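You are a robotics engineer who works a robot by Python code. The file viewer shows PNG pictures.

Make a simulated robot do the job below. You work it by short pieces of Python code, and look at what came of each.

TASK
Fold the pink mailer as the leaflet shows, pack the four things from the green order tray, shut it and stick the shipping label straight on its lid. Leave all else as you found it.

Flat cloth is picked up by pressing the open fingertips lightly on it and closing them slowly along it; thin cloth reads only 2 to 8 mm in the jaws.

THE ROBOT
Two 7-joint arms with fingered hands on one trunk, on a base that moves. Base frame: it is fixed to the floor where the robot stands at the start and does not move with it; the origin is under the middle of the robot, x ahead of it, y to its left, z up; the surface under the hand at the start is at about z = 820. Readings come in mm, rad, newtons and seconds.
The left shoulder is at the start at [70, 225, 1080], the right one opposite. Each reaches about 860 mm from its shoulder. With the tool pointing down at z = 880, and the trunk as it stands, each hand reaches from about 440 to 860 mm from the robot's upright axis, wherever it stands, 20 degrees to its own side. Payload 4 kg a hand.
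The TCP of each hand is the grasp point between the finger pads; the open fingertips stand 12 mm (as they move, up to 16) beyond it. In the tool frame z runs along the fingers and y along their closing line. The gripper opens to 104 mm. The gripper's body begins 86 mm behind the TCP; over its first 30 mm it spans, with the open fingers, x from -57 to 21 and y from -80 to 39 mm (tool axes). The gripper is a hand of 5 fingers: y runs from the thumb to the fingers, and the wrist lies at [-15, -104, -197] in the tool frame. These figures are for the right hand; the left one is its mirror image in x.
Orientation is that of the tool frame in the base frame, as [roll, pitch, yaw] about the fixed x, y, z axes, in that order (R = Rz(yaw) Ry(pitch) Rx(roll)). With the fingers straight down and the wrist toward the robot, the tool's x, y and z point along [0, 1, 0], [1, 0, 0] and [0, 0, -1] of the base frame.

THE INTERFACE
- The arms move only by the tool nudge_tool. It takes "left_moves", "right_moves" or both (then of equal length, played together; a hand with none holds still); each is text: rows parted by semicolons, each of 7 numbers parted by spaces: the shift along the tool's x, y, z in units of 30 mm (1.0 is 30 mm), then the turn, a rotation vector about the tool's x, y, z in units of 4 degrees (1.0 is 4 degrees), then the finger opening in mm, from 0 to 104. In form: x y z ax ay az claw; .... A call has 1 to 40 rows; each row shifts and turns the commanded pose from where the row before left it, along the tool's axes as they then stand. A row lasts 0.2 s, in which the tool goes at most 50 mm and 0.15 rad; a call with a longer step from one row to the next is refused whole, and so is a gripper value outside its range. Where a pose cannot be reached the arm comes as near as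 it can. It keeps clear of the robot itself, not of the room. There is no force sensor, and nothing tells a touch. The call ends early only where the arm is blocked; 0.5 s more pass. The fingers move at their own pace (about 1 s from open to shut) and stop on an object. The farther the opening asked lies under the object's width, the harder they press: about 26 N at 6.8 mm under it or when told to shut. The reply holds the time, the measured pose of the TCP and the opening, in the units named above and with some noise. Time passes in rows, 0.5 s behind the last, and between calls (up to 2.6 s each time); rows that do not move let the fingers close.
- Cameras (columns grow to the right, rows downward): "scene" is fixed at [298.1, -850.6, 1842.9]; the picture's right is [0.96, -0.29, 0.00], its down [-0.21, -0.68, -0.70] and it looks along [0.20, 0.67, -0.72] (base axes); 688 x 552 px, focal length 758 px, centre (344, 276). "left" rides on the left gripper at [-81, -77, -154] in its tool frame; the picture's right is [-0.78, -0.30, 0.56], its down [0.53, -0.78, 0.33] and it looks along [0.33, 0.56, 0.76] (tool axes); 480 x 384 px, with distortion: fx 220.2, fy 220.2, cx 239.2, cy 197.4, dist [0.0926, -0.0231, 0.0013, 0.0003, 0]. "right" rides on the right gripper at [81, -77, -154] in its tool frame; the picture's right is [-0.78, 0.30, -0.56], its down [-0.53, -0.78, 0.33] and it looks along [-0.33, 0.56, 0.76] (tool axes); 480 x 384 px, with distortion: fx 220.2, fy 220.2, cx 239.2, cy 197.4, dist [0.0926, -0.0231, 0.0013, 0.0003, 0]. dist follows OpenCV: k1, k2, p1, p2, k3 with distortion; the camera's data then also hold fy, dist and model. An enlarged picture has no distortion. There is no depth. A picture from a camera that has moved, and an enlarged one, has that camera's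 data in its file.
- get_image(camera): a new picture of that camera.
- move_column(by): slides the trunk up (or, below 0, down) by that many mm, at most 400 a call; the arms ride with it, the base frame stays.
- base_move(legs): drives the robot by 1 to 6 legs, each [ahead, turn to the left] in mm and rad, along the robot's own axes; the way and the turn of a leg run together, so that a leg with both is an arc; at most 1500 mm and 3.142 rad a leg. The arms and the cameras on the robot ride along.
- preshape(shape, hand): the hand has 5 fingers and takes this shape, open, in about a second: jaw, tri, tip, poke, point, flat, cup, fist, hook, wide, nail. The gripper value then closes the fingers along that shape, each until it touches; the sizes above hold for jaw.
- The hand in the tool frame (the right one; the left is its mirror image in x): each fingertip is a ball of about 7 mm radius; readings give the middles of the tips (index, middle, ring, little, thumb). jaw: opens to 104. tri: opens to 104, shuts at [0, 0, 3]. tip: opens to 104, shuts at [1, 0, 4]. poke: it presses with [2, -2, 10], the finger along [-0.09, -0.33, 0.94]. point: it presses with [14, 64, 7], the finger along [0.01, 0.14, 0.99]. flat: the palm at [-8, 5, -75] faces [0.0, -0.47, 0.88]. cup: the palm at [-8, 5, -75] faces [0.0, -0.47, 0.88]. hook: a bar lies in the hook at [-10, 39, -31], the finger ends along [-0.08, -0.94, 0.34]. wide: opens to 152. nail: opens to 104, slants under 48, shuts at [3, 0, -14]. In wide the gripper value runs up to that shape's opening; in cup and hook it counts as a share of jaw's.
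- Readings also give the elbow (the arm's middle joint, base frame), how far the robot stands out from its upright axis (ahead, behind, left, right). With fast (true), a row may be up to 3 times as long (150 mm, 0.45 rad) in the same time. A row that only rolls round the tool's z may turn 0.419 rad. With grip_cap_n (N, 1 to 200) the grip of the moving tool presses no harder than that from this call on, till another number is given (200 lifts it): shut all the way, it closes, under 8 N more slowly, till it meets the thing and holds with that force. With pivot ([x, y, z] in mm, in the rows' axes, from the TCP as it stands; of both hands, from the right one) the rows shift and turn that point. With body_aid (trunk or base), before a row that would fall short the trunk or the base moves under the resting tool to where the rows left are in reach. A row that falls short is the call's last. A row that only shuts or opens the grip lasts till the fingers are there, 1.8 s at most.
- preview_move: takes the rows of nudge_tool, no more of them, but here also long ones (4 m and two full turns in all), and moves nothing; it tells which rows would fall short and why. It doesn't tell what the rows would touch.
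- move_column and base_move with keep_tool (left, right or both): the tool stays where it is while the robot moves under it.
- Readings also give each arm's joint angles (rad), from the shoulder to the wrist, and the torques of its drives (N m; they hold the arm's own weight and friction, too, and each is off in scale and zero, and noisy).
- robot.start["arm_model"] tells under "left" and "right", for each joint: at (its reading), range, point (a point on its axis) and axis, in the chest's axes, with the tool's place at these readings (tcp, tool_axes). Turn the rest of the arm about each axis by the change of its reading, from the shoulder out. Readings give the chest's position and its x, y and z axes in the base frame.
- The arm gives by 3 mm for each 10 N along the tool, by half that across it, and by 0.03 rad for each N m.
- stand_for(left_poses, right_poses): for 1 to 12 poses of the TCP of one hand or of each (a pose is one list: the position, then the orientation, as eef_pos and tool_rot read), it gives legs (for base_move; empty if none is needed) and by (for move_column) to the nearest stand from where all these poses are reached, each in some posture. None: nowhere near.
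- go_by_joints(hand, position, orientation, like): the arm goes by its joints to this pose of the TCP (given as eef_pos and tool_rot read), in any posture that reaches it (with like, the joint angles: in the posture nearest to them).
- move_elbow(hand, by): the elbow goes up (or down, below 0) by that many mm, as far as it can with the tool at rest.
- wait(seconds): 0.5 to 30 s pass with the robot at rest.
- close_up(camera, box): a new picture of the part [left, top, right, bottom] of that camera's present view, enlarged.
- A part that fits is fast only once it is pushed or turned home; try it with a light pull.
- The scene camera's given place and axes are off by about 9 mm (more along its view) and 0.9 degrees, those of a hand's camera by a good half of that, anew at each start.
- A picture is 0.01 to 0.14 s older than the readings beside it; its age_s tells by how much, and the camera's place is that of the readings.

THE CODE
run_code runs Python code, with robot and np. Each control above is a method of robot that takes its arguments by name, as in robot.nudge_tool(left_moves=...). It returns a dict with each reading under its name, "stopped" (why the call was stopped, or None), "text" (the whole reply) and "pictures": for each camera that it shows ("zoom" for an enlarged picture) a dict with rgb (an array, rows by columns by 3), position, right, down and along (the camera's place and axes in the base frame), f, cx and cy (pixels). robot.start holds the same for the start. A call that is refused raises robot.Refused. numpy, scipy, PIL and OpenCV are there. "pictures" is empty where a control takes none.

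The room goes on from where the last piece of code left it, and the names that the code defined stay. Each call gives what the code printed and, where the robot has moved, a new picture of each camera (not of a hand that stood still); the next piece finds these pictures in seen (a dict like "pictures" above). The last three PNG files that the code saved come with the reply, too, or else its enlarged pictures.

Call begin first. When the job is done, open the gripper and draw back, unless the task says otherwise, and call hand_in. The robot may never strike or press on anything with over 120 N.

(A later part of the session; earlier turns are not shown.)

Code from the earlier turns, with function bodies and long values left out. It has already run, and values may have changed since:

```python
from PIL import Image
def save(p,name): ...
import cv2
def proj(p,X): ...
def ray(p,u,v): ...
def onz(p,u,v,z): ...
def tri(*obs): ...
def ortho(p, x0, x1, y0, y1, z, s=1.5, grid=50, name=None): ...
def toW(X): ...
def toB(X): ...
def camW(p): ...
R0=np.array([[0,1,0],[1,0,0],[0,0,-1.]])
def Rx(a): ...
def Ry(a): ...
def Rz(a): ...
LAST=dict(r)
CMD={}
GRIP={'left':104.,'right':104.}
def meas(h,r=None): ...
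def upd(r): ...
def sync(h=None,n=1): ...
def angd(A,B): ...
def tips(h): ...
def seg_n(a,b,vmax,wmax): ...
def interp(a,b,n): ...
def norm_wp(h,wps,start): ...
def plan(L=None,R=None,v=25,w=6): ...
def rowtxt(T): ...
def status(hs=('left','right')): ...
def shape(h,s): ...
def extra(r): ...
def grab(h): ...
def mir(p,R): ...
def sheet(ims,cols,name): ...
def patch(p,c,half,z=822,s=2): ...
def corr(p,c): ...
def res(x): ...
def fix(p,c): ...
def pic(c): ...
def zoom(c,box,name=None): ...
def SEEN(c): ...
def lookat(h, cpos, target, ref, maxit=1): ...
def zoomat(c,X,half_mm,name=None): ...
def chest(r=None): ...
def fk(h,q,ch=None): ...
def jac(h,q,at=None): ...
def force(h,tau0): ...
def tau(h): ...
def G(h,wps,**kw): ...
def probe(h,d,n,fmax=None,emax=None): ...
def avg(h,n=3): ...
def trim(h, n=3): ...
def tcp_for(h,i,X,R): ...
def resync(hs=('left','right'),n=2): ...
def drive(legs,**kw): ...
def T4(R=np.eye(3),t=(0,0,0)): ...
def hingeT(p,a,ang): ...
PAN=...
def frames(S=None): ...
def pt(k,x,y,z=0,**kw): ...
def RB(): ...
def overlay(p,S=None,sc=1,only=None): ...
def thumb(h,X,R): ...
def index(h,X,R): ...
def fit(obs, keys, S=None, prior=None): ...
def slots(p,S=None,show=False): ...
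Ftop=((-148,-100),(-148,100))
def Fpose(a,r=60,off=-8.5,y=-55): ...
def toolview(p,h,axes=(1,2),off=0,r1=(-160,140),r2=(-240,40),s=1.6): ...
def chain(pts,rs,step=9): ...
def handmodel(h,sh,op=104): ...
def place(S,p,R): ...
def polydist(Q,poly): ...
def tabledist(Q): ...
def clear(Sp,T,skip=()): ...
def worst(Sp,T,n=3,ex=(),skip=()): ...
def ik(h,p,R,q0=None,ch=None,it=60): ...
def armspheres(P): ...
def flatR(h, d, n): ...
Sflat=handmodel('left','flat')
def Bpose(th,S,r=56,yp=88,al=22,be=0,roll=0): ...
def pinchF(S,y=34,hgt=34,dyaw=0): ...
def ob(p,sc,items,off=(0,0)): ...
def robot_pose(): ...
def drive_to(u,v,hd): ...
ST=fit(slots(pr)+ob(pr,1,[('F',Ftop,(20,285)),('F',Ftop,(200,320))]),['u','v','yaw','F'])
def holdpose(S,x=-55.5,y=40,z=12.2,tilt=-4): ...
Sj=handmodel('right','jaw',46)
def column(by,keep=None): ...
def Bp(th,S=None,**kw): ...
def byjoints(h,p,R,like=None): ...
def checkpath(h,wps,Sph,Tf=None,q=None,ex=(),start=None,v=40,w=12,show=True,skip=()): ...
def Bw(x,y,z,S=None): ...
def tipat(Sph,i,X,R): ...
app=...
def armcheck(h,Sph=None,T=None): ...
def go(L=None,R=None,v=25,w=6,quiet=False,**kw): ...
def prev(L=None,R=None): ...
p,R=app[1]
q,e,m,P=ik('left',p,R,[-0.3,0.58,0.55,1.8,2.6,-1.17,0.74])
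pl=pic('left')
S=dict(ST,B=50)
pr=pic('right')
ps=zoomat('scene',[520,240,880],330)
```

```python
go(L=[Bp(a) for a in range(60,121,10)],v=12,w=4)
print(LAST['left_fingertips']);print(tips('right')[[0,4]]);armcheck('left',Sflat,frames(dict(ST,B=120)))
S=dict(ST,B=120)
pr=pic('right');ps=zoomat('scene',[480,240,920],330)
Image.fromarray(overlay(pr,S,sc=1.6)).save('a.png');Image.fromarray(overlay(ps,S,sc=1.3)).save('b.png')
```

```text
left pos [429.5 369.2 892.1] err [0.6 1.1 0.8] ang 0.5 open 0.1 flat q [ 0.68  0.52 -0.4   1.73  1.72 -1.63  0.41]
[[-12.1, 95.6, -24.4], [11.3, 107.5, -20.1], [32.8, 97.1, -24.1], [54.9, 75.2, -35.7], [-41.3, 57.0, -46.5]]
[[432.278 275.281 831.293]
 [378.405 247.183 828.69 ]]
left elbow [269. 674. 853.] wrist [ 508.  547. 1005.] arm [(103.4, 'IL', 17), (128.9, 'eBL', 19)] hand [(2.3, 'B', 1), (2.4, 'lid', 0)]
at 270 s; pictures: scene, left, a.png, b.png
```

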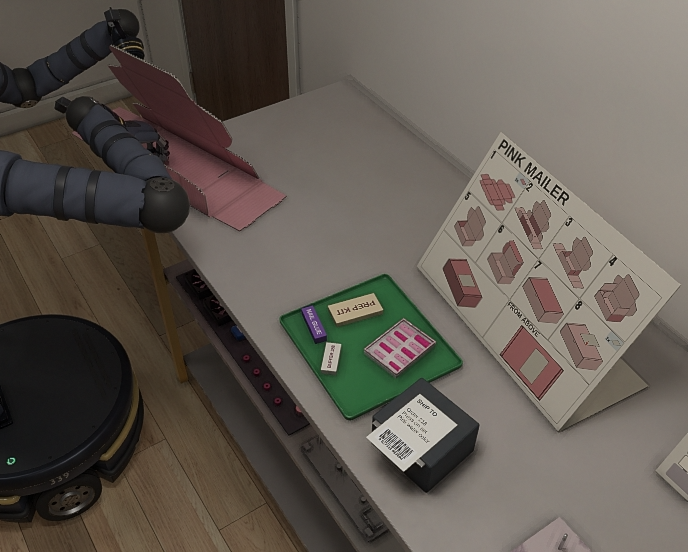

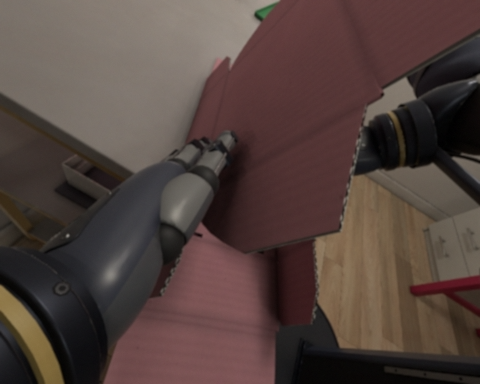

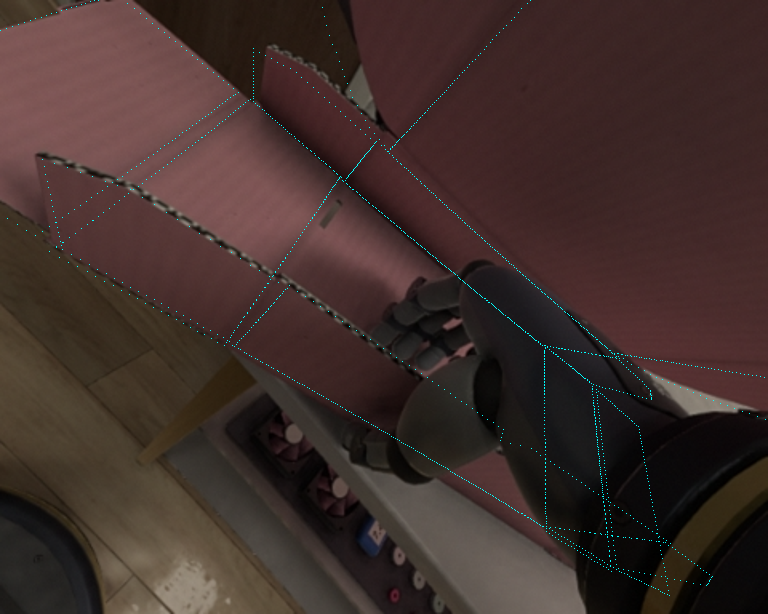

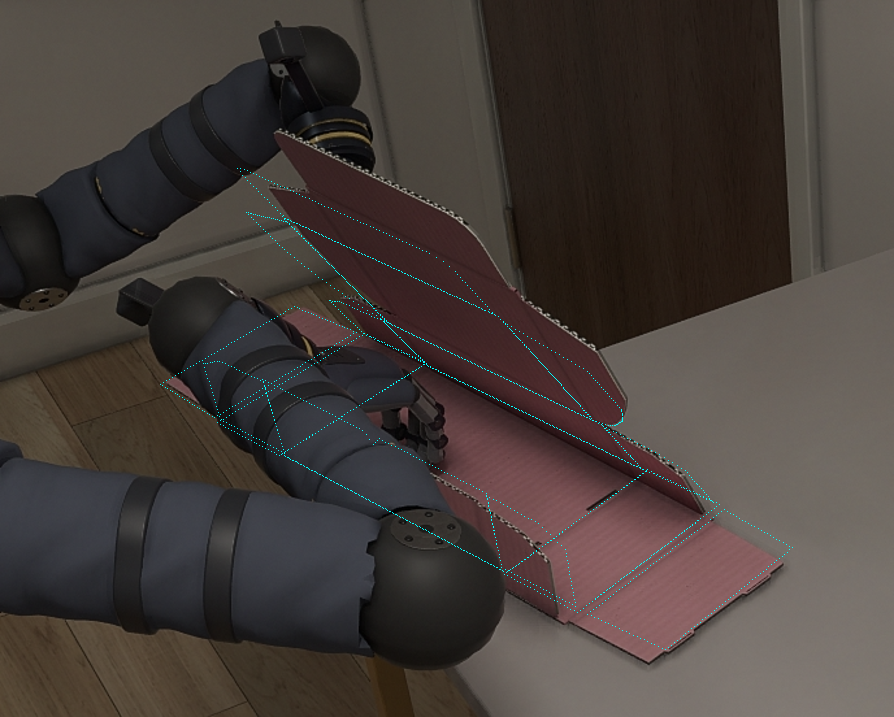

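```python
ST=fit(ob(ps,1.3,[('IR',(-70.5,-269),(650,660)),('IR',(70.5,-269),(785,563)),('eBR',(79,-189),(700,512)),('dL',(266,172),(271,187))])+ob(pr,1.6,[('base',(40,113.7),(331,214)),('eBL',(131,189),(268,48)),('F',Ftop,(300,290))]),['u','v','yaw','B','lid','F'],S)
go(L=[Bp(a,yp=50) for a in (122,130,138,146)],v=12,w=4)
print(LAST['left_fingertips']);print(tips('right')[[0,4]]);armcheck('left',Sflat,frames(dict(ST,B=142)))
S=dict(ST,B=142)
pr=pic('right');ps=zoomat('scene',[450,240,900],280)
Image.fromarray(overlay(pr,S,sc=1.6)).save('a.png');Image.fromarray(overlay(ps,S,sc=1.3)).save('b.png')
```

```text
{'u': 470.8, 'v': 237.5, 'yaw': 19.1, 'B': 115.7, 'lid': -5.5, 'F': 89.5} res [-1.4  0.7 -1.9 -1.5  4.7  0.6 -1.  -0.9  0.5  0.9 -0.6 -0.2  0. ]
left pos [408.  366.9 856.7] err [2.9 0.6 4.4] ang 1.5 open 96.0 flat q [ 0.58  0.6  -0.44  2.05  1.43 -1.51  0.28]
[[-11.0, 97.6, -25.7], [9.8, 105.7, -19.4], [32.8, 97.1, -24.1], [54.9, 75.2, -35.7], [-41.3, 57.0, -46.5]]
[[431.208 274.443 831.799]
 [377.974 246.163 830.422]]
left elbow [240. 698. 847.] wrist [ 431.  522. 1018.] arm [(118.8, 'IL', 17), (131.5, 'dL', 20)] hand [(1.6, 'lid', 0), (4.0, 'B', 1)]
at 272 s; pictures: scene, left, a.png, b.png
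```

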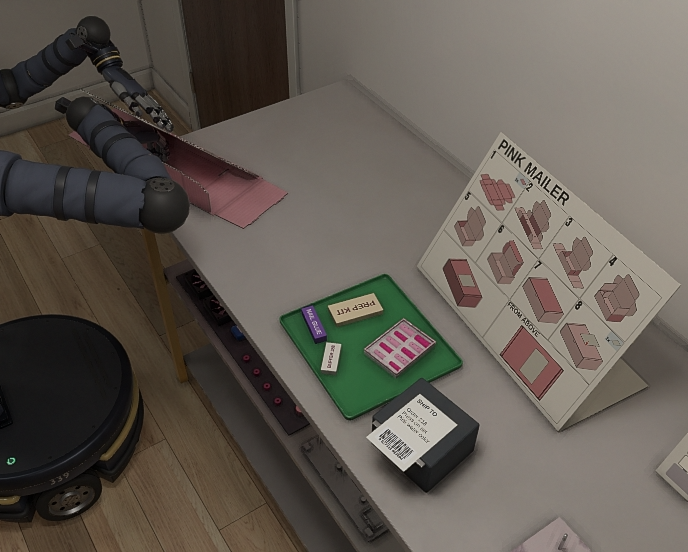

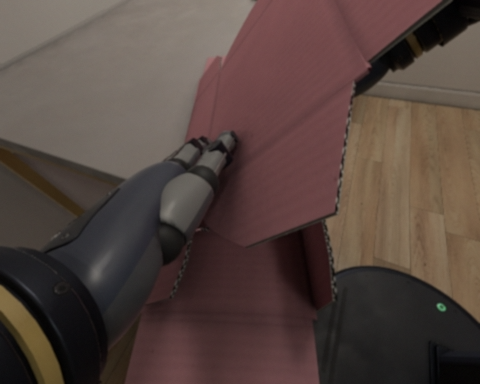

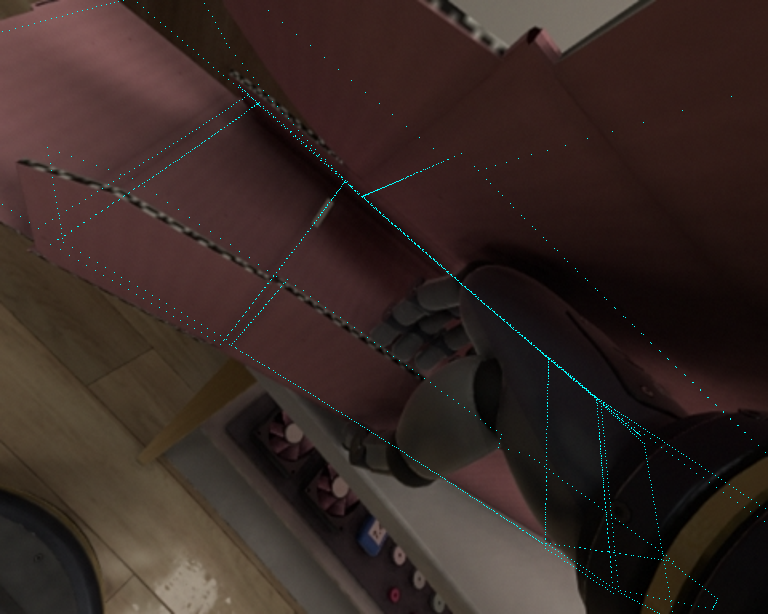

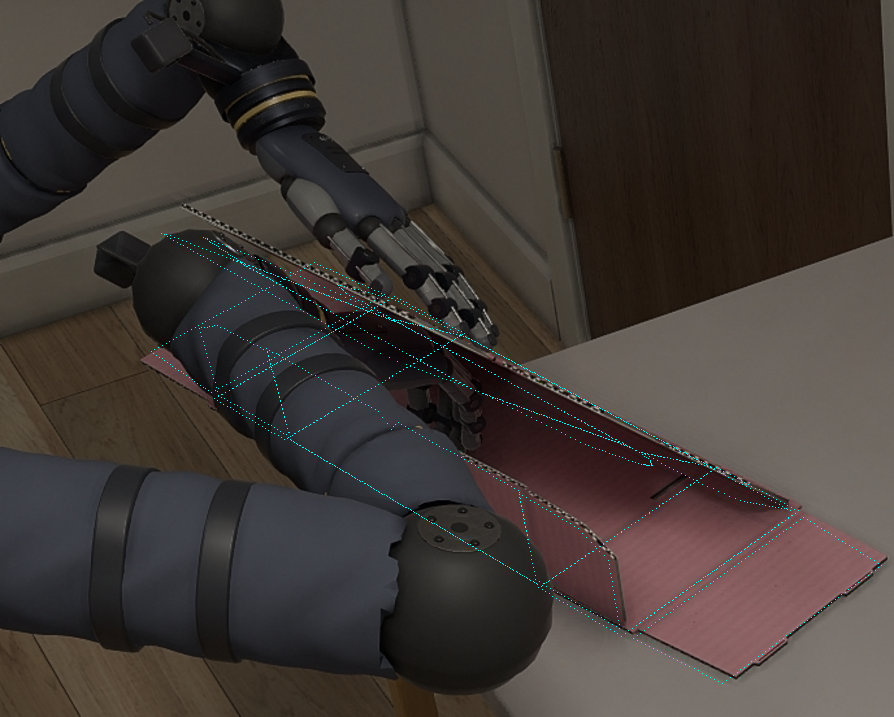

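```python
ST=fit(ob(ps,1.3,[('IR',(-70.5,-269),(735,677)),('IR',(70.5,-269),(886,559))])+ob(pr,1.6,[('base',(40,113.7),(323,213)),('eBL',(131,189),(233,74)),('F',Ftop,(300,291))]),['u','v','yaw','B','F'],S)
add=float(np.clip(142-ST['B'],0,8));print(add)
go(L=[Bp(146+add,yp=50)],v=12,w=4)
pr=pic('right');Image.fromarray(overlay(pr,dict(ST,B=142),sc=1.6)).save('a.png')
go(L=[Bp(a,yp=55) for a in (140,130,120,110,100,90,80,72)],v=12,w=4)
S=dict(ST,B=88,lid=-10)
pr=pic('right');ps=zoomat('scene',[480,240,920],300);pl=pic('left')
sheet([overlay(pr,S,sc=1.6),overlay(pl,S,sc=1.6)],2,'b.png');Image.fromarray(overlay(ps,S,sc=1.3)).save('c.png')
```

```text
{'u': 469.3, 'v': 238.3, 'yaw': 21.1, 'B': 134.6, 'F': 92.9} res [-1.3 -0.5 -0.6 -2.5  1.8  2.   0.3  0.2  0. ]
7.371224714035691
left pos [402.9 365.6 850.5] err [ 6.7  2.  10.8] ang 3.3 open 0.1 flat q [ 0.52  0.64 -0.44  2.17  1.29 -1.43  0.31]
left pos [488.2 406.7 924.7] err [-1.6  1.7  2.3] ang 0.4 open 0.1 flat q [ 0.77  0.38 -0.37  1.09  2.15 -1.85  0.62]
at 279 s; pictures: scene, left, a.png, b.png, c.png
```

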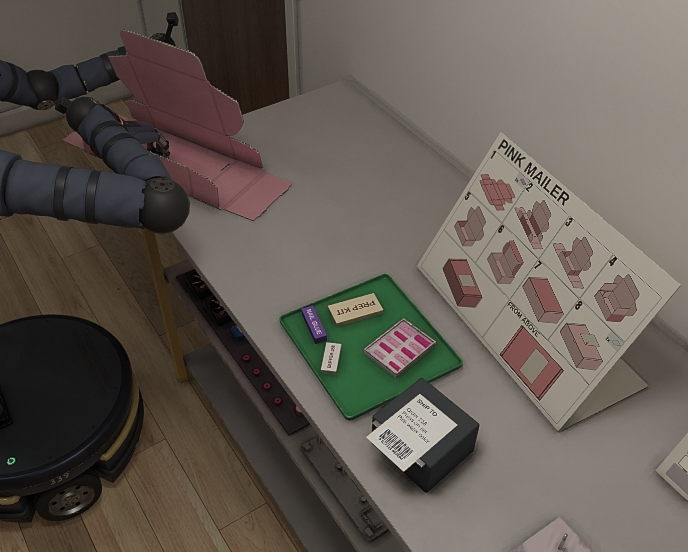

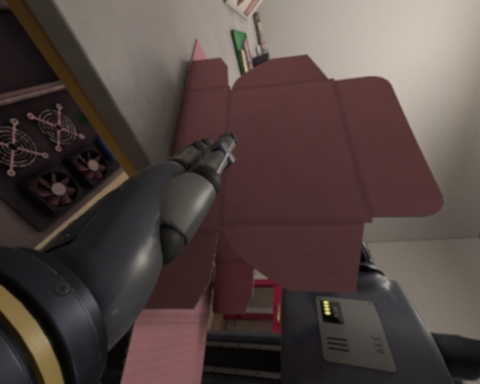

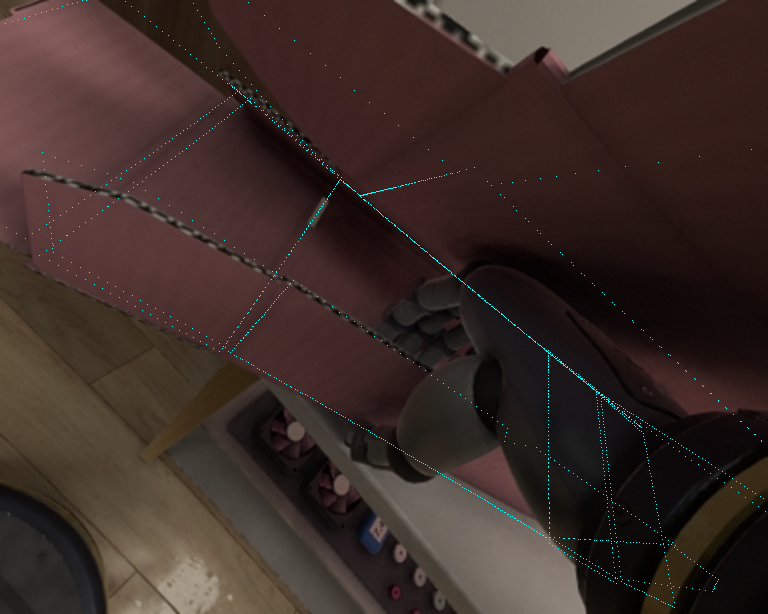

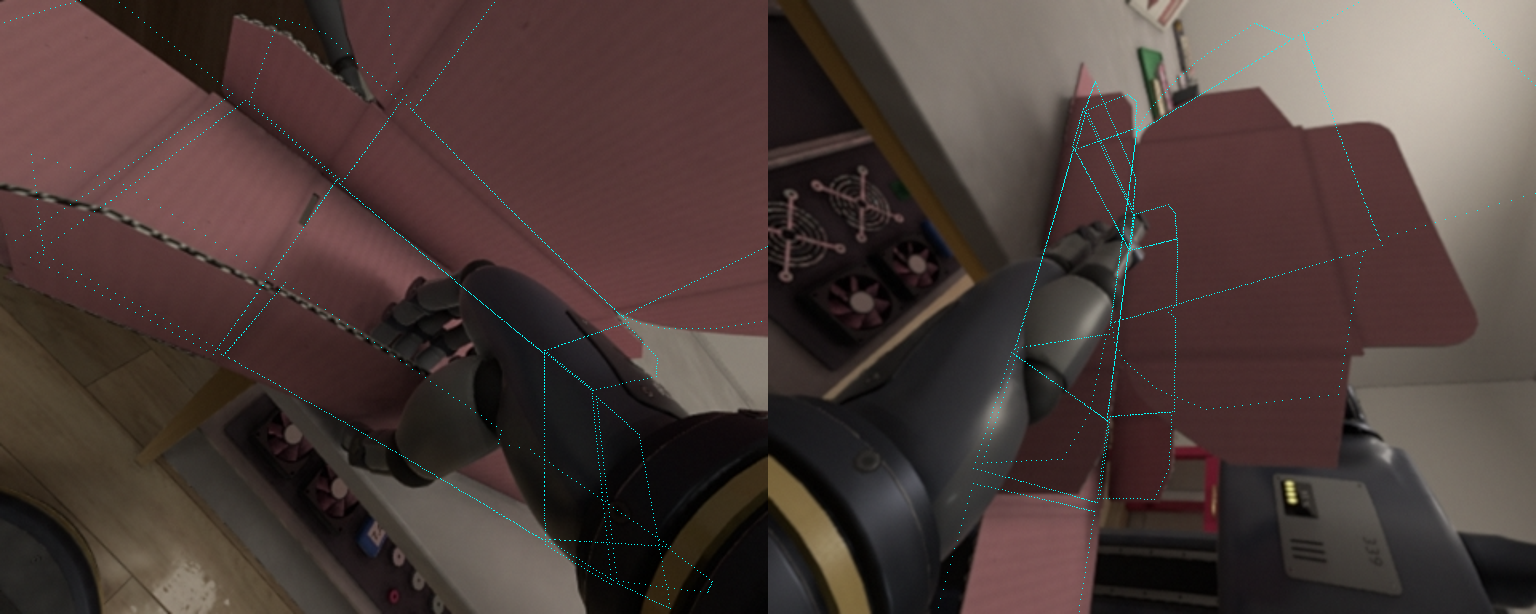

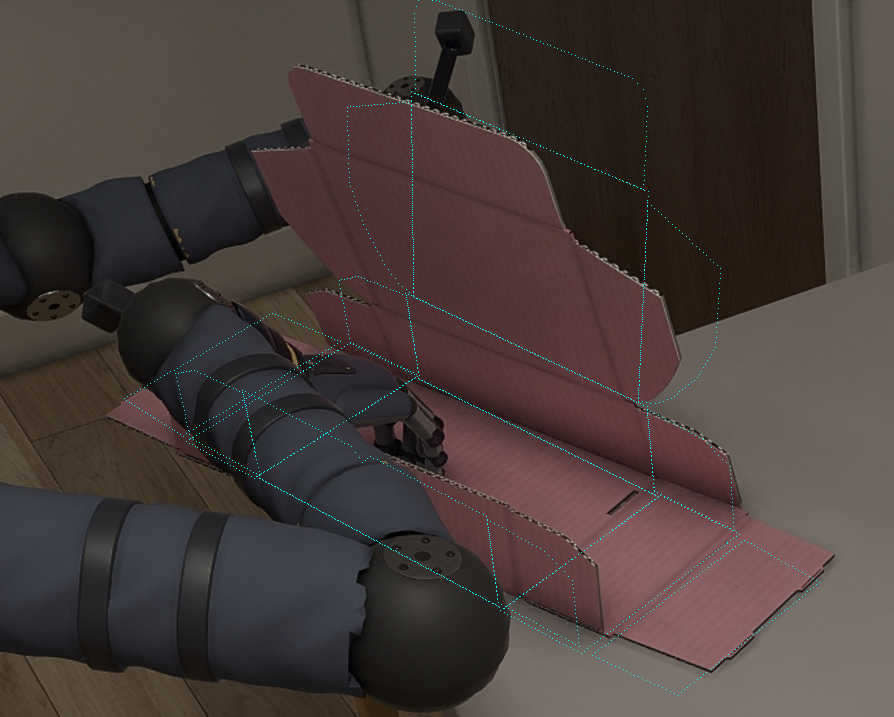

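```python
ST=fit(ob(ps,1.3,[('IR',(-70.5,-269),(711,670)),('IR',(70.5,-269),(834,556)),('eBR',(131,-189),(728,455)),('dL',(266,172),(252,151)),('dR',(266,-172),(661,295)),('B',(148,-110),(638,404)),('eFR',(-132,-189),(588,553)),('IL',(-70.5,269),(107,415))])+ob(pr,1.6,[('base',(40,113.7),(309,209)),('eBL',(131,189),(236,16)),('F',Ftop,(300,302))]),['u','v','yaw','B','F','lid'],S)
Image.fromarray(overlay(ps,ST,sc=1.3)).save('c.png')
print(pt('base',81,0))
```

```text
{'u': 473.0, 'v': 245.1, 'yaw': 26.1, 'B': 100.1, 'F': 92.7, 'lid': 3.6} res [-1.5 -0.2 -0.9 -2.2 -0.5 -1.2  2.1 -0.5 -0.   2.3 -7.5 -4.1  7.4  7.  -0.8 -3.3  1.2  1.2  1.3 -1.6  0.8]
[545.683 280.796 821.6  ]
at 279 s; pictures: c.png
```

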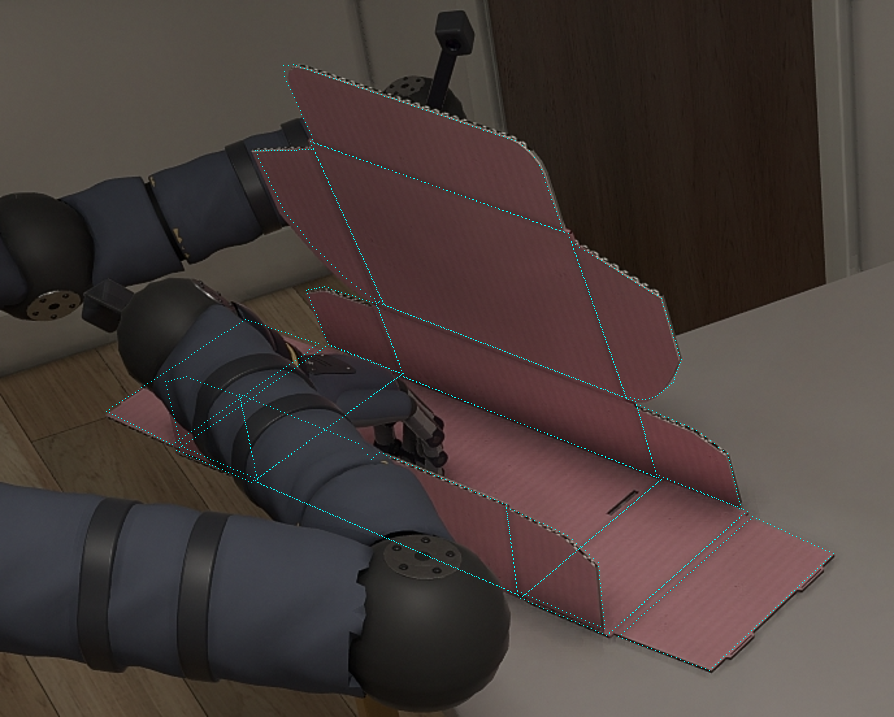

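```python
wl=[tipat(Sflat,1,Bw(135,200,90),Rz(15)@Bp(80)[1]),tipat(Sflat,1,Bw(110,290,170),Rz(25)@Bp(115)[1]),([400,620,1040],Rz(-15)@R0)]
checkpath('left',wl,Sflat);print(prev(L=wl))
p,R=CMD['right'];wr=[(p+[0,0,25],),(p+[-12,-5,115],),([330,130,1010],Rz(10)@R0)]
checkpath('right',wr,Sj,skip=('base',));print(prev(R=wr))
```

```text
0 q [ 0.53  1.15 -0.54  1.59  2.67 -1.4   0.4 ] err 0.0 marg 0.19 (28.6, 'B', 2) (121.1, 'IL', 17)
1 q [ 1.22  1.8  -1.13  2.06  2.65 -1.13  0.21] err 0.0 marg 0.10 (77.8, 'eBL', 2) (264.2, 'IL', 20)
2 q [ 1.51  1.51 -0.86  2.21  1.66 -1.52  0.5 ] err 0.0 marg 0.30 (135.6, 'dL', 0) (282.1, 'IL', 0)
every row is in reach
0 q [ 1.33  0.6  -1.45  2.36  0.72 -1.51  1.31] err 0.0 marg 0.15 (0.1, 'F', 4) (135.1, 'F', 20)
1 q [ 1.45  0.57 -1.21  2.38  1.01 -1.68  1.27] err 0.0 marg 0.13 (5.9, 'F', 4) (142.7, 'table', 11)
2 q [ 1.74  0.98 -1.03  2.51  1.56 -1.74  1.34] err 16.0 marg 0.00 (52.4, 'F', 1) (190.2, 'tuck', 20)
right hand would fall short: row 9, 10, 11 (row 9: joint 4 at its end (1 is at the shoulder); short by 18.0 mm and 0.017 rad; the last pose is in reach with the trunk moved by -50.0 mm; with body_aid the robot looks for a place from which the rows are in reach)
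at 279 s; pictures: scene
```

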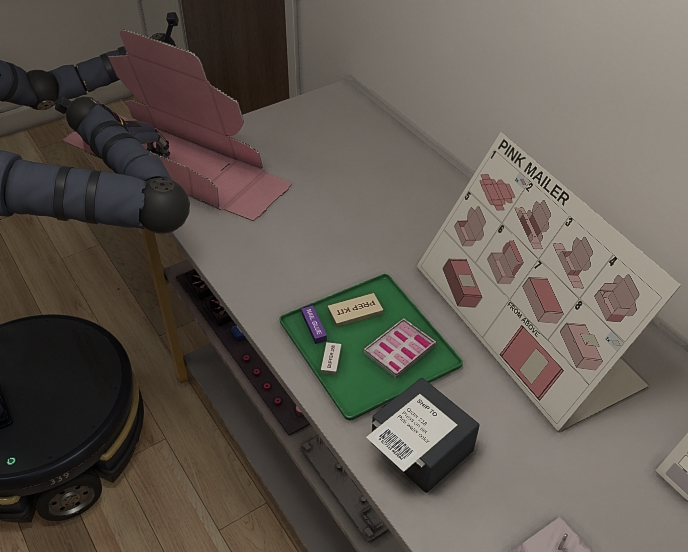

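```python
go(L=wl)
go(R=wr[:2],v=15)
drive([[-100,0]])
column(230)
status()
drive_to(-104,30,0)
ps=zoomat('scene',[480,240,920],300);Image.fromarray(overlay(ps,ST,sc=1.3)).save('c.png')
```

```text
left pos [ 399.5  619.8 1040.4] err [-0.5 -0.2  0.4] ang 0.3 open 0.1 flat q [ 0.25  1.69  0.32  2.22  1.73 -1.37  0.48]
right pos [395.4 253.3 938. ] err [-0.1  0.9 -0.3] ang 0.3 open 45.9 jaw q [ 1.55  0.6  -1.31  2.39  1.04 -1.6   1.33]
[] None [-106.446  300.273] -1.7625340192948311
[] None [-242.1, 458.2, 1301.4]
left pos [ 298.2  624.5 1269.3] err [-0.1 -0.   0. ] ang 0.0 open 0.1 flat q [ 0.26  1.67  0.31  2.22  1.72 -1.38  0.48]
right pos [ 293.9  256.3 1166.2] err [-0.1 -0.   0.1] ang 0.0 open 45.7 jaw q [ 1.55  0.6  -1.33  2.4   1.03 -1.59  1.33]
[] None [-110.675   34.483] -2.5073791529649005
at 305 s; pictures: scene, right, left, c.png
```

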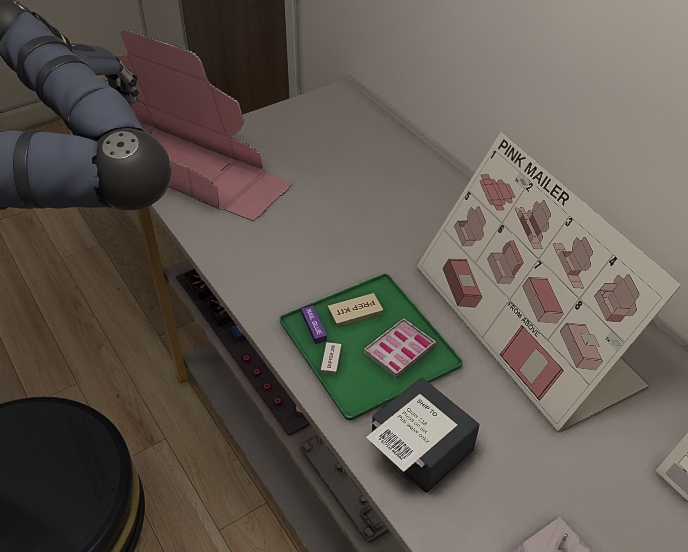

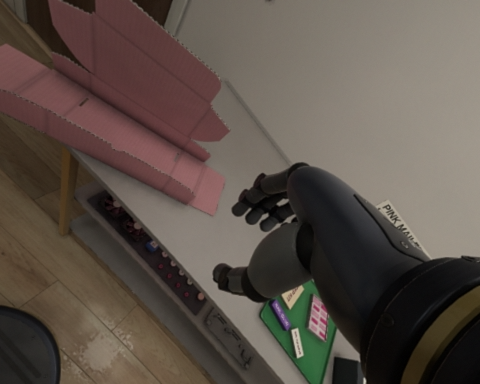

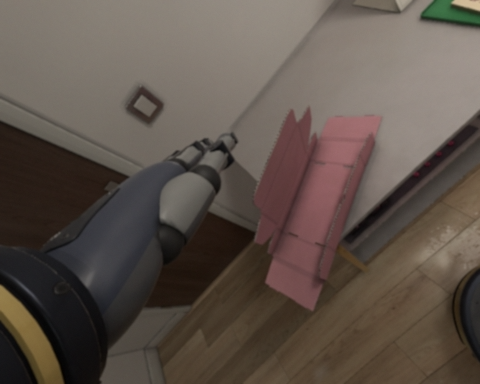

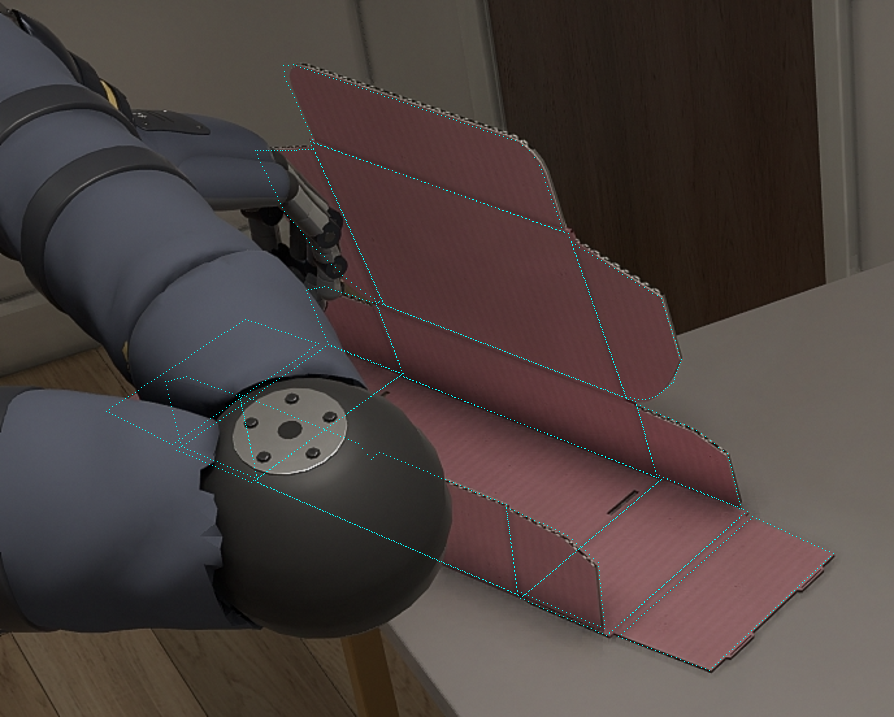

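```python
drive([[0,0.05]])
go(L=[([300,430,1270],R0)],quiet=True)
column(-125)
p,R=pinchF(ST,y=-20)
w=[(p+[-30,-15,130],R,44),(p+[0,0,65],R),(p,R)]
checkpath('right',w,Sj);print(prev(R=w))
go(R=w[:2]);
pr=pic('right');Image.fromarray(overlay(pr,sc=1.6)).save('a.png')
```

```text
[] None [-113.095   29.971] 0.41470560220229585
[] None [-173.7, 198.3, 1179.8]
0 q [ 1.38  0.04 -1.36  1.66  0.81 -1.49  1.09] err 0.0 marg 0.21 (79.9, 'F', 0) (206.6, 'tuck', 20)
1 q [ 1.27 -0.   -1.42  1.49  0.71 -1.35  1.03] err 0.0 marg 0.40 (28.1, 'F', 0) (165.7, 'tuck', 20)
2 q [ 1.15 -0.   -1.46  1.43  0.6  -1.25  1.03] err 0.0 marg 0.40 (16.6, 'F', 27) (158.4, 'F', 20)
every row is in reach
right pos [409.6 195.6 921.5] err [-5.4  1.2  0.9] ang 0.3 open 44.1 jaw q [ 1.4   0.   -1.55  1.51  0.82 -1.27  1.13]
at 314 s; pictures: scene, right, left, a.png
```

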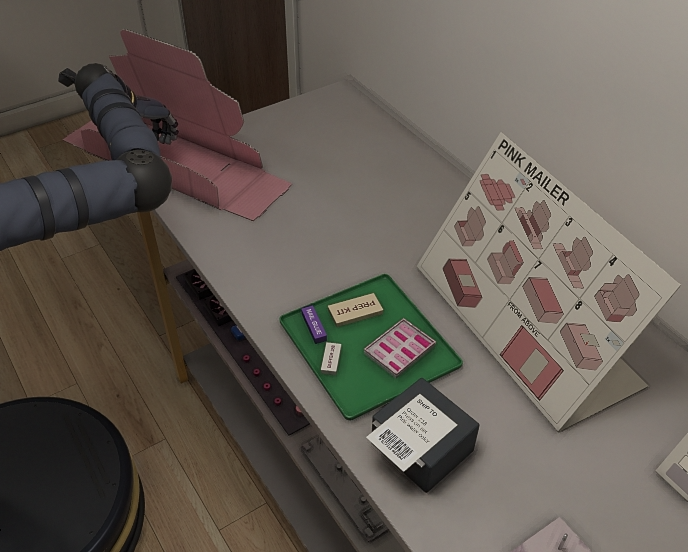

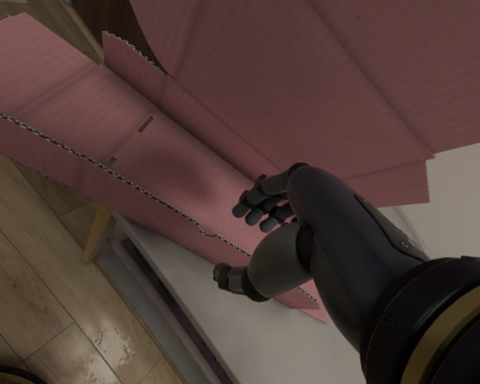

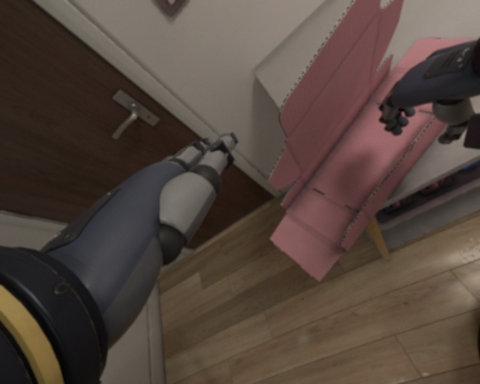

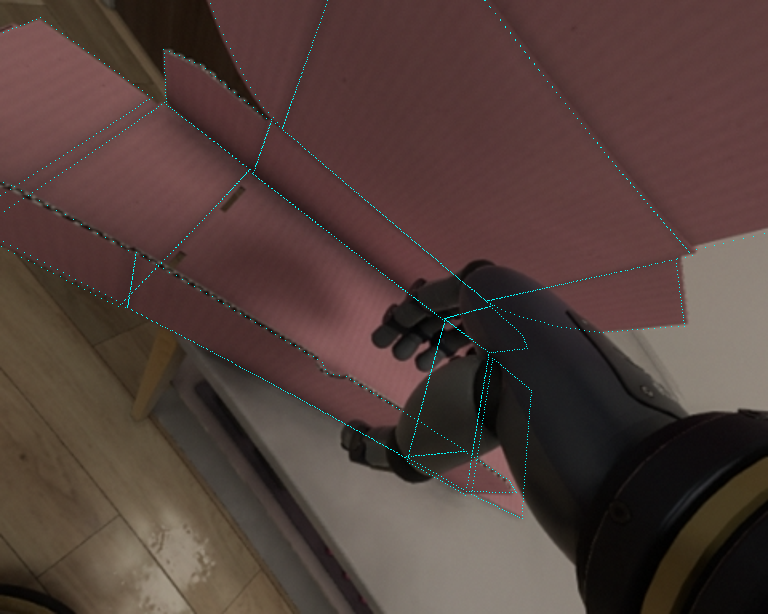

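```python
trim('right',2)
def pinchF(S,y=34,hgt=32,dyaw=0,dx=3): 
    return (frames(S)['base']@[-76+dx,y,hgt,1])[:3],Rz(S['yaw']+dyaw)@R0
go(R=[pinchF(ST,y=-20)],v=12)
go(R=[(None,None,0)],grip_cap_n=20);print(LAST['right_fingertips'])
G1=dict(ST,u=460,v=110,yaw=10);G2=dict(ST,u=425,v=30,yaw=1)
go(R=[pinchF(G1,y=-20,dyaw=-3),pinchF(G2,y=-20,dyaw=-4)],v=10,w=2)
pr=pic('right');pl=pic('left');ps=zoomat('scene',[450,30,900],330)
sheet([overlay(pr,G2,sc=1.6),overlay(pl,G2,sc=1.6)],2,'b.png');Image.fromarray(overlay(ps,G2,sc=1.3)).save('c.png')
```

```text
right pos [421.5 194.7 850.7] err [ 5.2 -0.3 -2.9] ang 0.4 open 44.1 jaw q [ 1.28 -0.   -1.63  1.41  0.72 -1.14  1.14]
right pos [421.5 194.8 850.9] err [ 5.3 -0.2 -2.7] ang 0.4 open 0.0 jaw q [ 1.28 -0.   -1.63  1.41  0.72 -1.14  1.14]
[[3.7, 5.0, 4.4], [-9.5, 3.7, 2.2], [-27.3, 3.6, 0.2], [-42.2, 2.9, -12.2], [-0.7, -7.5, 2.5]]
right pos [359.5   6.6 851.3] err [ 7.1 -2.1 -2.3] ang 0.2 open 0.0 jaw q [ 1.22  0.44 -1.64  2.02  0.55 -1.58  1.68]
at 324 s; pictures: scene, right, b.png, c.png
```

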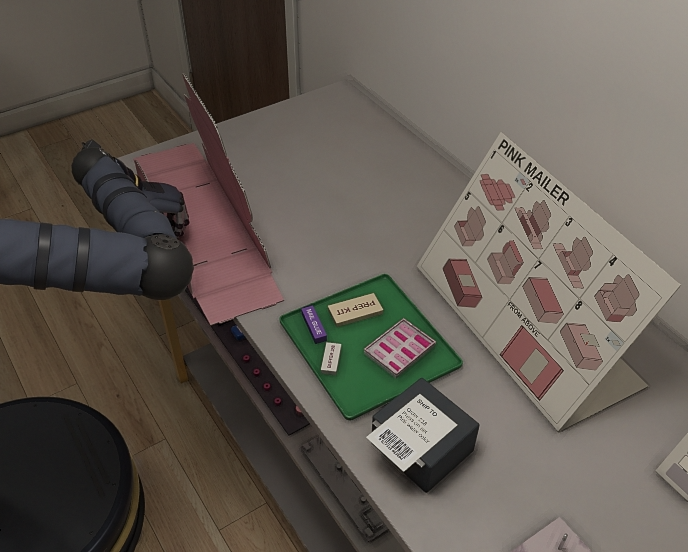

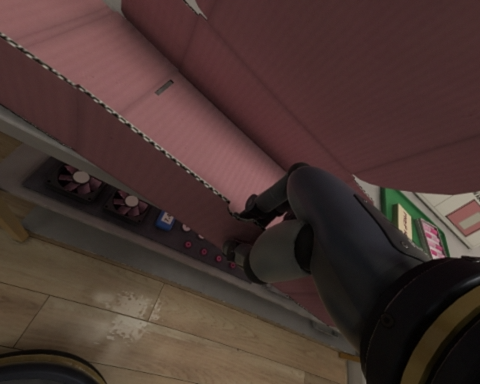

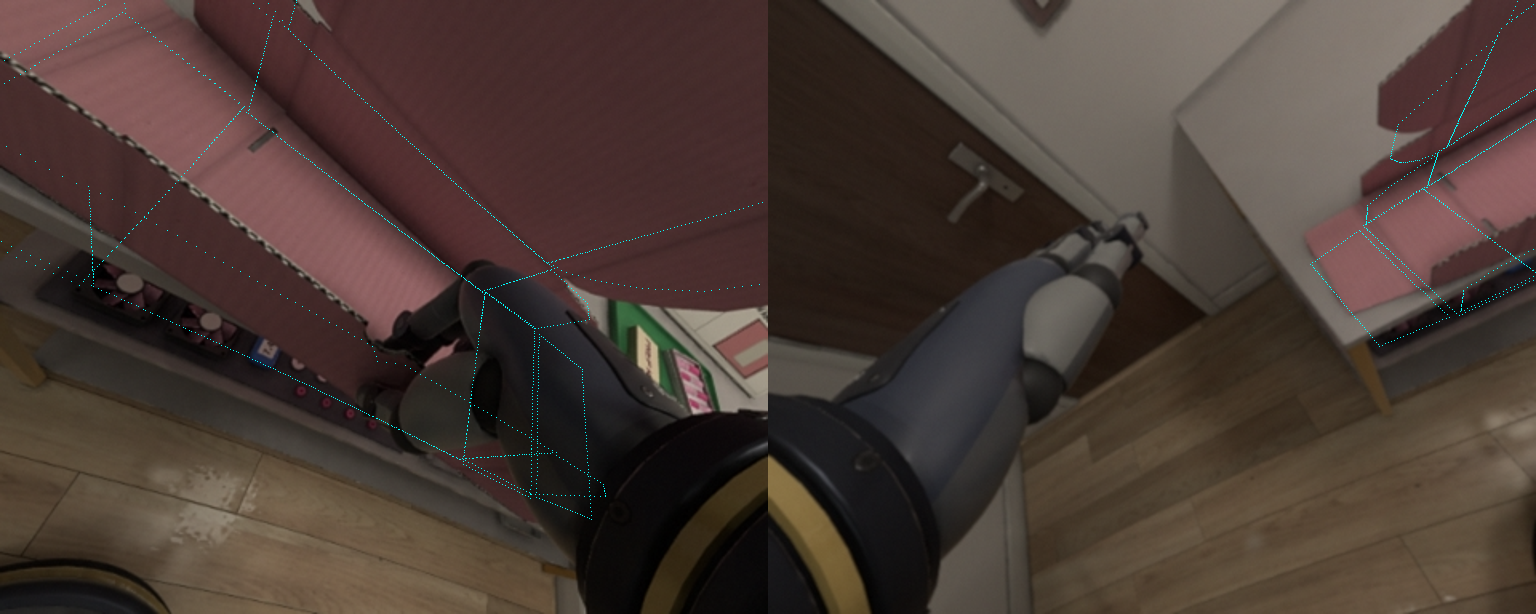

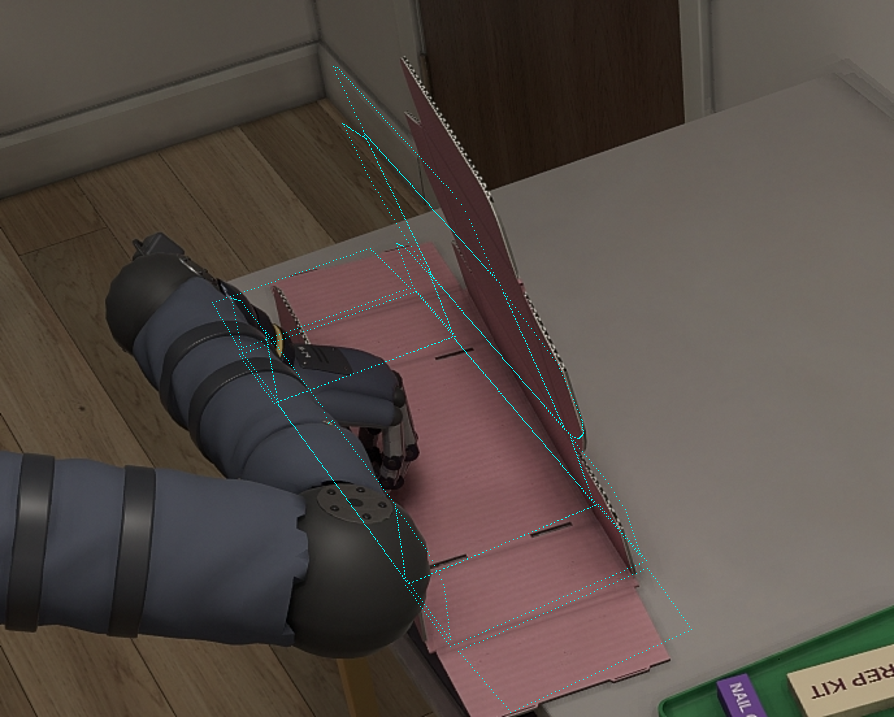

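```python
S=fit(ob(ps,1.3,[('base',(40,-113.7),(551,529)),('base',(40,113.7),(454,354)),('IR',(70.5,-269),(669,660)),('IL',(70.5,269),(432,241))])+ob(pr,1.6,[('base',(40,113.7),(262,141)),('F',Ftop,(200,192))]),['u','v','yaw','F'],G2)
def shiftcmd(h,d): CMD[h]=(CMD[h][0]+d,CMD[h][1])
shiftcmd('right',np.array([6,-1.5,-2.5]))
p,R=CMD['right']
go(R=[(p+[-10,5,0],Rz(8)@R)],v=6,w=2)
ps=zoomat('scene',[450,30,900],330);pr=pic('right');G2=dict(S,u=420,v=30,yaw=0)
Image.fromarray(overlay(ps,G2,sc=1.3)).save('c.png')
```

```text
{'u': 436.2, 'v': 22.1, 'yaw': -7.0, 'F': 89.2} res [-0.8  1.  -0.4 -0.  -0.2 -1.5 -0.5  0.6  2.3 -1.4 -0. ]
right pos [347.6  13.4 852.1] err [-0.8  1.2  1. ] ang 0.4 open 0.0 jaw q [ 1.23  0.47 -1.65  2.06  0.55 -1.5   1.58]
at 325 s; pictures: scene, right, c.png
```

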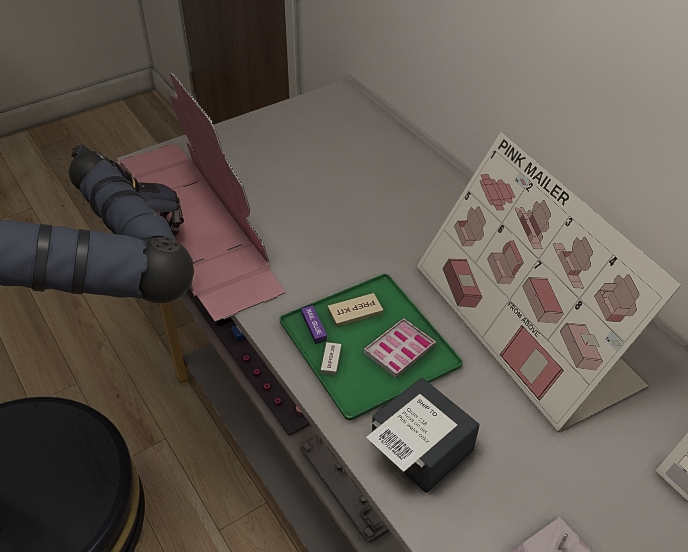

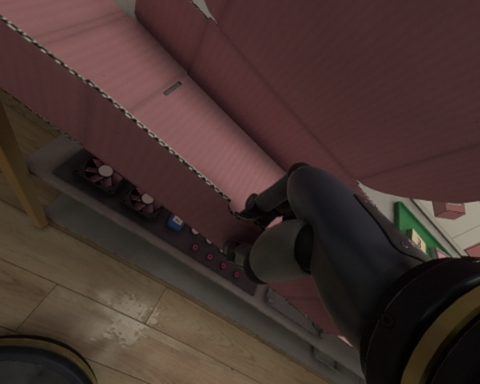

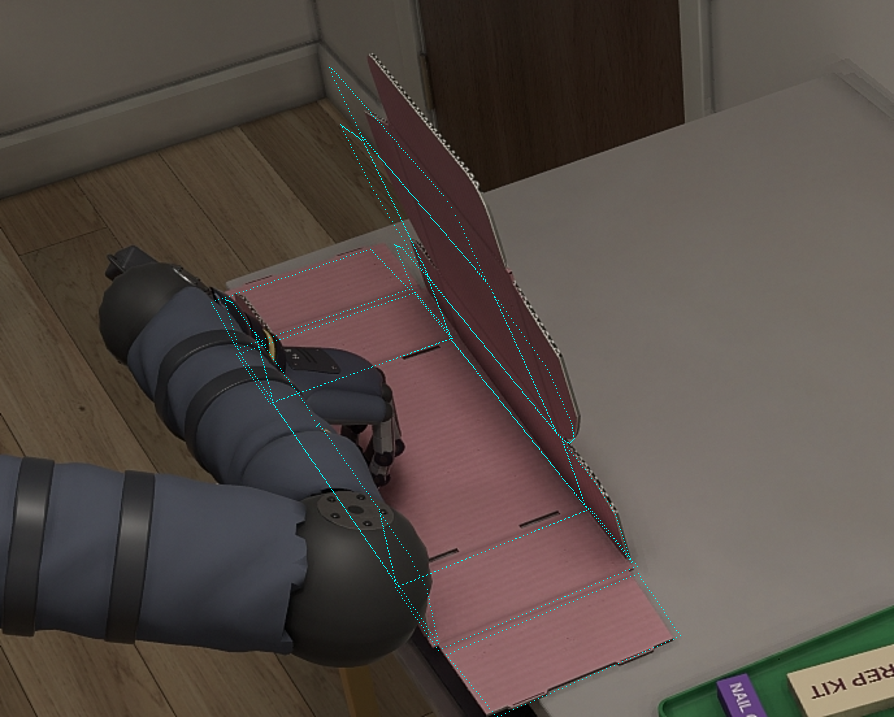

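```python
def robot_spheres():
    out=[]
    for h in('left','right'):
        sh=LAST[h+'_shape'];sh=sh if sh in('jaw','tri','tip','poke','point','nail','flat') else 'jaw'
        out.append(place(handmodel(h,sh,min(LAST[h+'_opening'],104)),*meas(h)));out.append(armspheres(fk(h,LAST[h+'_joint angles'])[2]))
    return np.vstack(out)
def gmap(p):
    if 'g' not in p:
        im=(p['rgb'].astype(np.float32)/255)**0.6*255;im=cv2.GaussianBlur(im,(0,0),0.7)
        p['gx']=cv2.Sobel(im,cv2.CV_32F,1,0)/8;p['gy']=cv2.Sobel(im,cv2.CV_32F,0,1)/8
        g=np.sqrt((p['gx']**2+p['gy']**2).sum(-1));p['g']=cv2.GaussianBlur(np.sqrt(np.minimum(g,16)),(0,0),1.0)
        p['g2']=cv2.GaussianBlur(p['g'],(0,0),3.0);p['occ']=p.get('occ',robot_spheres())
    return p
EP={}
for k,(par,_,_,poly) in PAN.items():
    P=np.array(poly+poly[:1],float);pts=[]
    for a,b in zip(P[:-1],P[1:]): n=max(1,int(np.linalg.norm(b-a)/6));pts+=[a+(b-a)*(i+.5)/n for i in range(n)]
    if k=='base': pts+=[(x+d,y) for x in(-40,40) for y in(-113.7,113.7) for d in np.linspace(-15,15,10)]
    EP[k]=np.c_[np.array(pts),np.zeros(len(pts)),np.ones(len(pts))]
def inpoly(Q,poly):
    A=np.array(poly,float);B=np.roll(A,-1,0);E=B-A;y=Q[:,1:2]
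    return ((((A[:,1]>y)!=(B[:,1]>y))&(Q[:,0:1]<A[:,0]+(y-A[:,1])*E[:,0]/np.where(E[:,1]==0,1e-9,E[:,1]))).sum(1)%2==1)
def visible(p,X,T):
    o=p['position'];D=X-o;L=np.linalg.norm(D,axis=1);D=D/L[:,None];vis=np.ones(len(X),bool)
    for k in PAN:
        A=T[k][:3,:3];oo=(o-T[k][:3,3])@A;dd=D@A;t=-oo[2]/np.where(abs(dd[:,2])<1e-6,1e-6,dd[:,2])
        m=(t>0)&(t<L-9)
        if m.any(): vis[np.where(m)[0][inpoly(oo+dd[m]*t[m,None],PAN[k][3])]]=False
    Sp=p['occ'];Cc=Sp[:,:3]-o;keep=np.linalg.norm(Cc,axis=1)>Sp[:,3]+8;Cc=Cc[keep];rr=Sp[keep,3]+3;t=D@Cc.T
    vis&=~(((Cc**2).sum(1)-t*t<rr**2)&(t>0)&(t<L[:,None])).any(1)
    return vis
from scipy.ndimage import map_coordinates
from scipy.optimize import minimize
def escore(ps,S,pans,key='g',vis=None):
    T=frames(S);X=np.vstack([(EP[k]@T[k].T)[:,:3] for k in pans]);tot=0;n=0;V=[]
    for i,p in enumerate(ps):
        uv=proj(p,X);H,W=p['g'].shape
        m=vis[i] if vis is not None else visible(p,X,T)&(uv[:,0]>3)&(uv[:,0]<W-4)&(uv[:,1]>3)&(uv[:,1]<H-4)
        V.append(m);tot+=(map_coordinates(p[key],[uv[m,1],uv[m,0]],order=1,mode='nearest')-1.3).sum();n+=m.sum()
    return tot,n,V
def desc(k): return [k]+[d for c,v in PAN.items() if v[0]==k for d in desc(c)]
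def scan(ps,S,k,lo,hi,step=2,own=False):
    ps=[gmap(p) for p in ps];A=np.arange(lo,hi+.1,step);r=[escore(ps,dict(S,**{k:a}),[k] if own else desc(k))[:2] for a in A]
    sc=np.array([t/(n+15) for t,n in r]);i=sc.argmax();far=abs(A-A[i])>7
    print(k,'->',A[i],'score %.2f'%sc[i],'next %.2f'%(sc[far].max() if far.any() else 0),'n',r[i][1]);return dict(S,**{k:float(A[i])})
def auto(ps,S,keys,pans=None):
    ps=[gmap(p) for p in ps];S=dict(S);pans=pans or list(PAN);w=np.array([{'yaw':.5,'u':1.5,'v':1.5,'z':1,'roll':.5,'pitch':.5}.get(k,1.5) for k in keys])
    for key in('g2','g'):
        V=escore(ps,S,pans)[2];x0=np.array([S[k] for k in keys])
        f=lambda x:-escore(ps,dict(S,**dict(zip(keys,x0+x*w))),pans,key,V)[0]+0.03*(x*x).sum()
        s=minimize(f,np.zeros(len(keys)),method='BFGS',options=dict(eps=0.1,maxiter=25));S.update(zip(keys,x0+s.x*w))
    print({k:round(float(S[k]),1) for k in keys});return S
def look(X=None,half=300):
    X=Bw(20,0,70) if X is None else X
    return [gmap(pic('left')),gmap(pic('right')),gmap(zoomat('scene',X,half))]
def show(ps,S=None,only=None,name='a.png'):
    ims=[overlay(p,S,sc=(1.4 if p['rgb'].shape[1]==480 else 1),only=only) for p in ps];sheet(ims,len(ims),name)
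go(R=[(None,None,44)],quiet=True)
shape('left','jaw')
VL=([370,210,1010],Rz(-35)@Ry(-5)@R0);VR=([370,-170,1010],Rz(35)@Ry(-5)@R0)
p,R=CMD['right']
go(R=[(p+[0,0,80],),VR])
go(L=[([310,300,1080],R0),VL])
ST=dict(G2,u=423,v=30,yaw=-1.7)
PS=look();ST=auto(PS,ST,['u','v','yaw'],['base','SL','SR','IL','IR'])
for k,a,b in(('F',75,105),('B',80,110)): ST=scan(PS,ST,k,a,b,1,own=(k=='B'))
ST=scan(PS,ST,'lid',-20,20,1);ST=auto(PS,ST,['u','v','yaw','F','B','lid']);show(PS,ST)
```

```text
left jaw 97.4 [[-6.0, 59.5, 2.3], [10.8, 62.2, 4.0], [28.1, 66.1, -1.6], [44.7, 59.2, -19.6], [-10.3, -53.5, 3.3]] []
right pos [ 369.1 -169.8 1005.4] err [-0.9  0.2 -4.6] ang 0.3 open 43.2 jaw q [ 1.45  1.24 -1.39  2.2   1.29 -0.96  0.44]
left pos [ 371.   210.1 1009. ] err [ 1.   0.1 -1. ] ang 0.1 open 100.9 jaw q [-0.67  2.27  0.55  2.2   1.34 -0.44  0.77]
{'u': 421.1, 'v': 31.9, 'yaw': -1.6}
F -> 90.0 score 1.33 next 1.01 n 450
B -> 96.0 score 1.02 next 0.98 n 249
lid -> 3.0 score 0.77 next 0.28 n 745
{'u': 420.0, 'v': 32.4, 'yaw': -1.5, 'F': 91.6, 'B': 95.7, 'lid': 3.0}
at 335 s; pictures: scene, right, left
```

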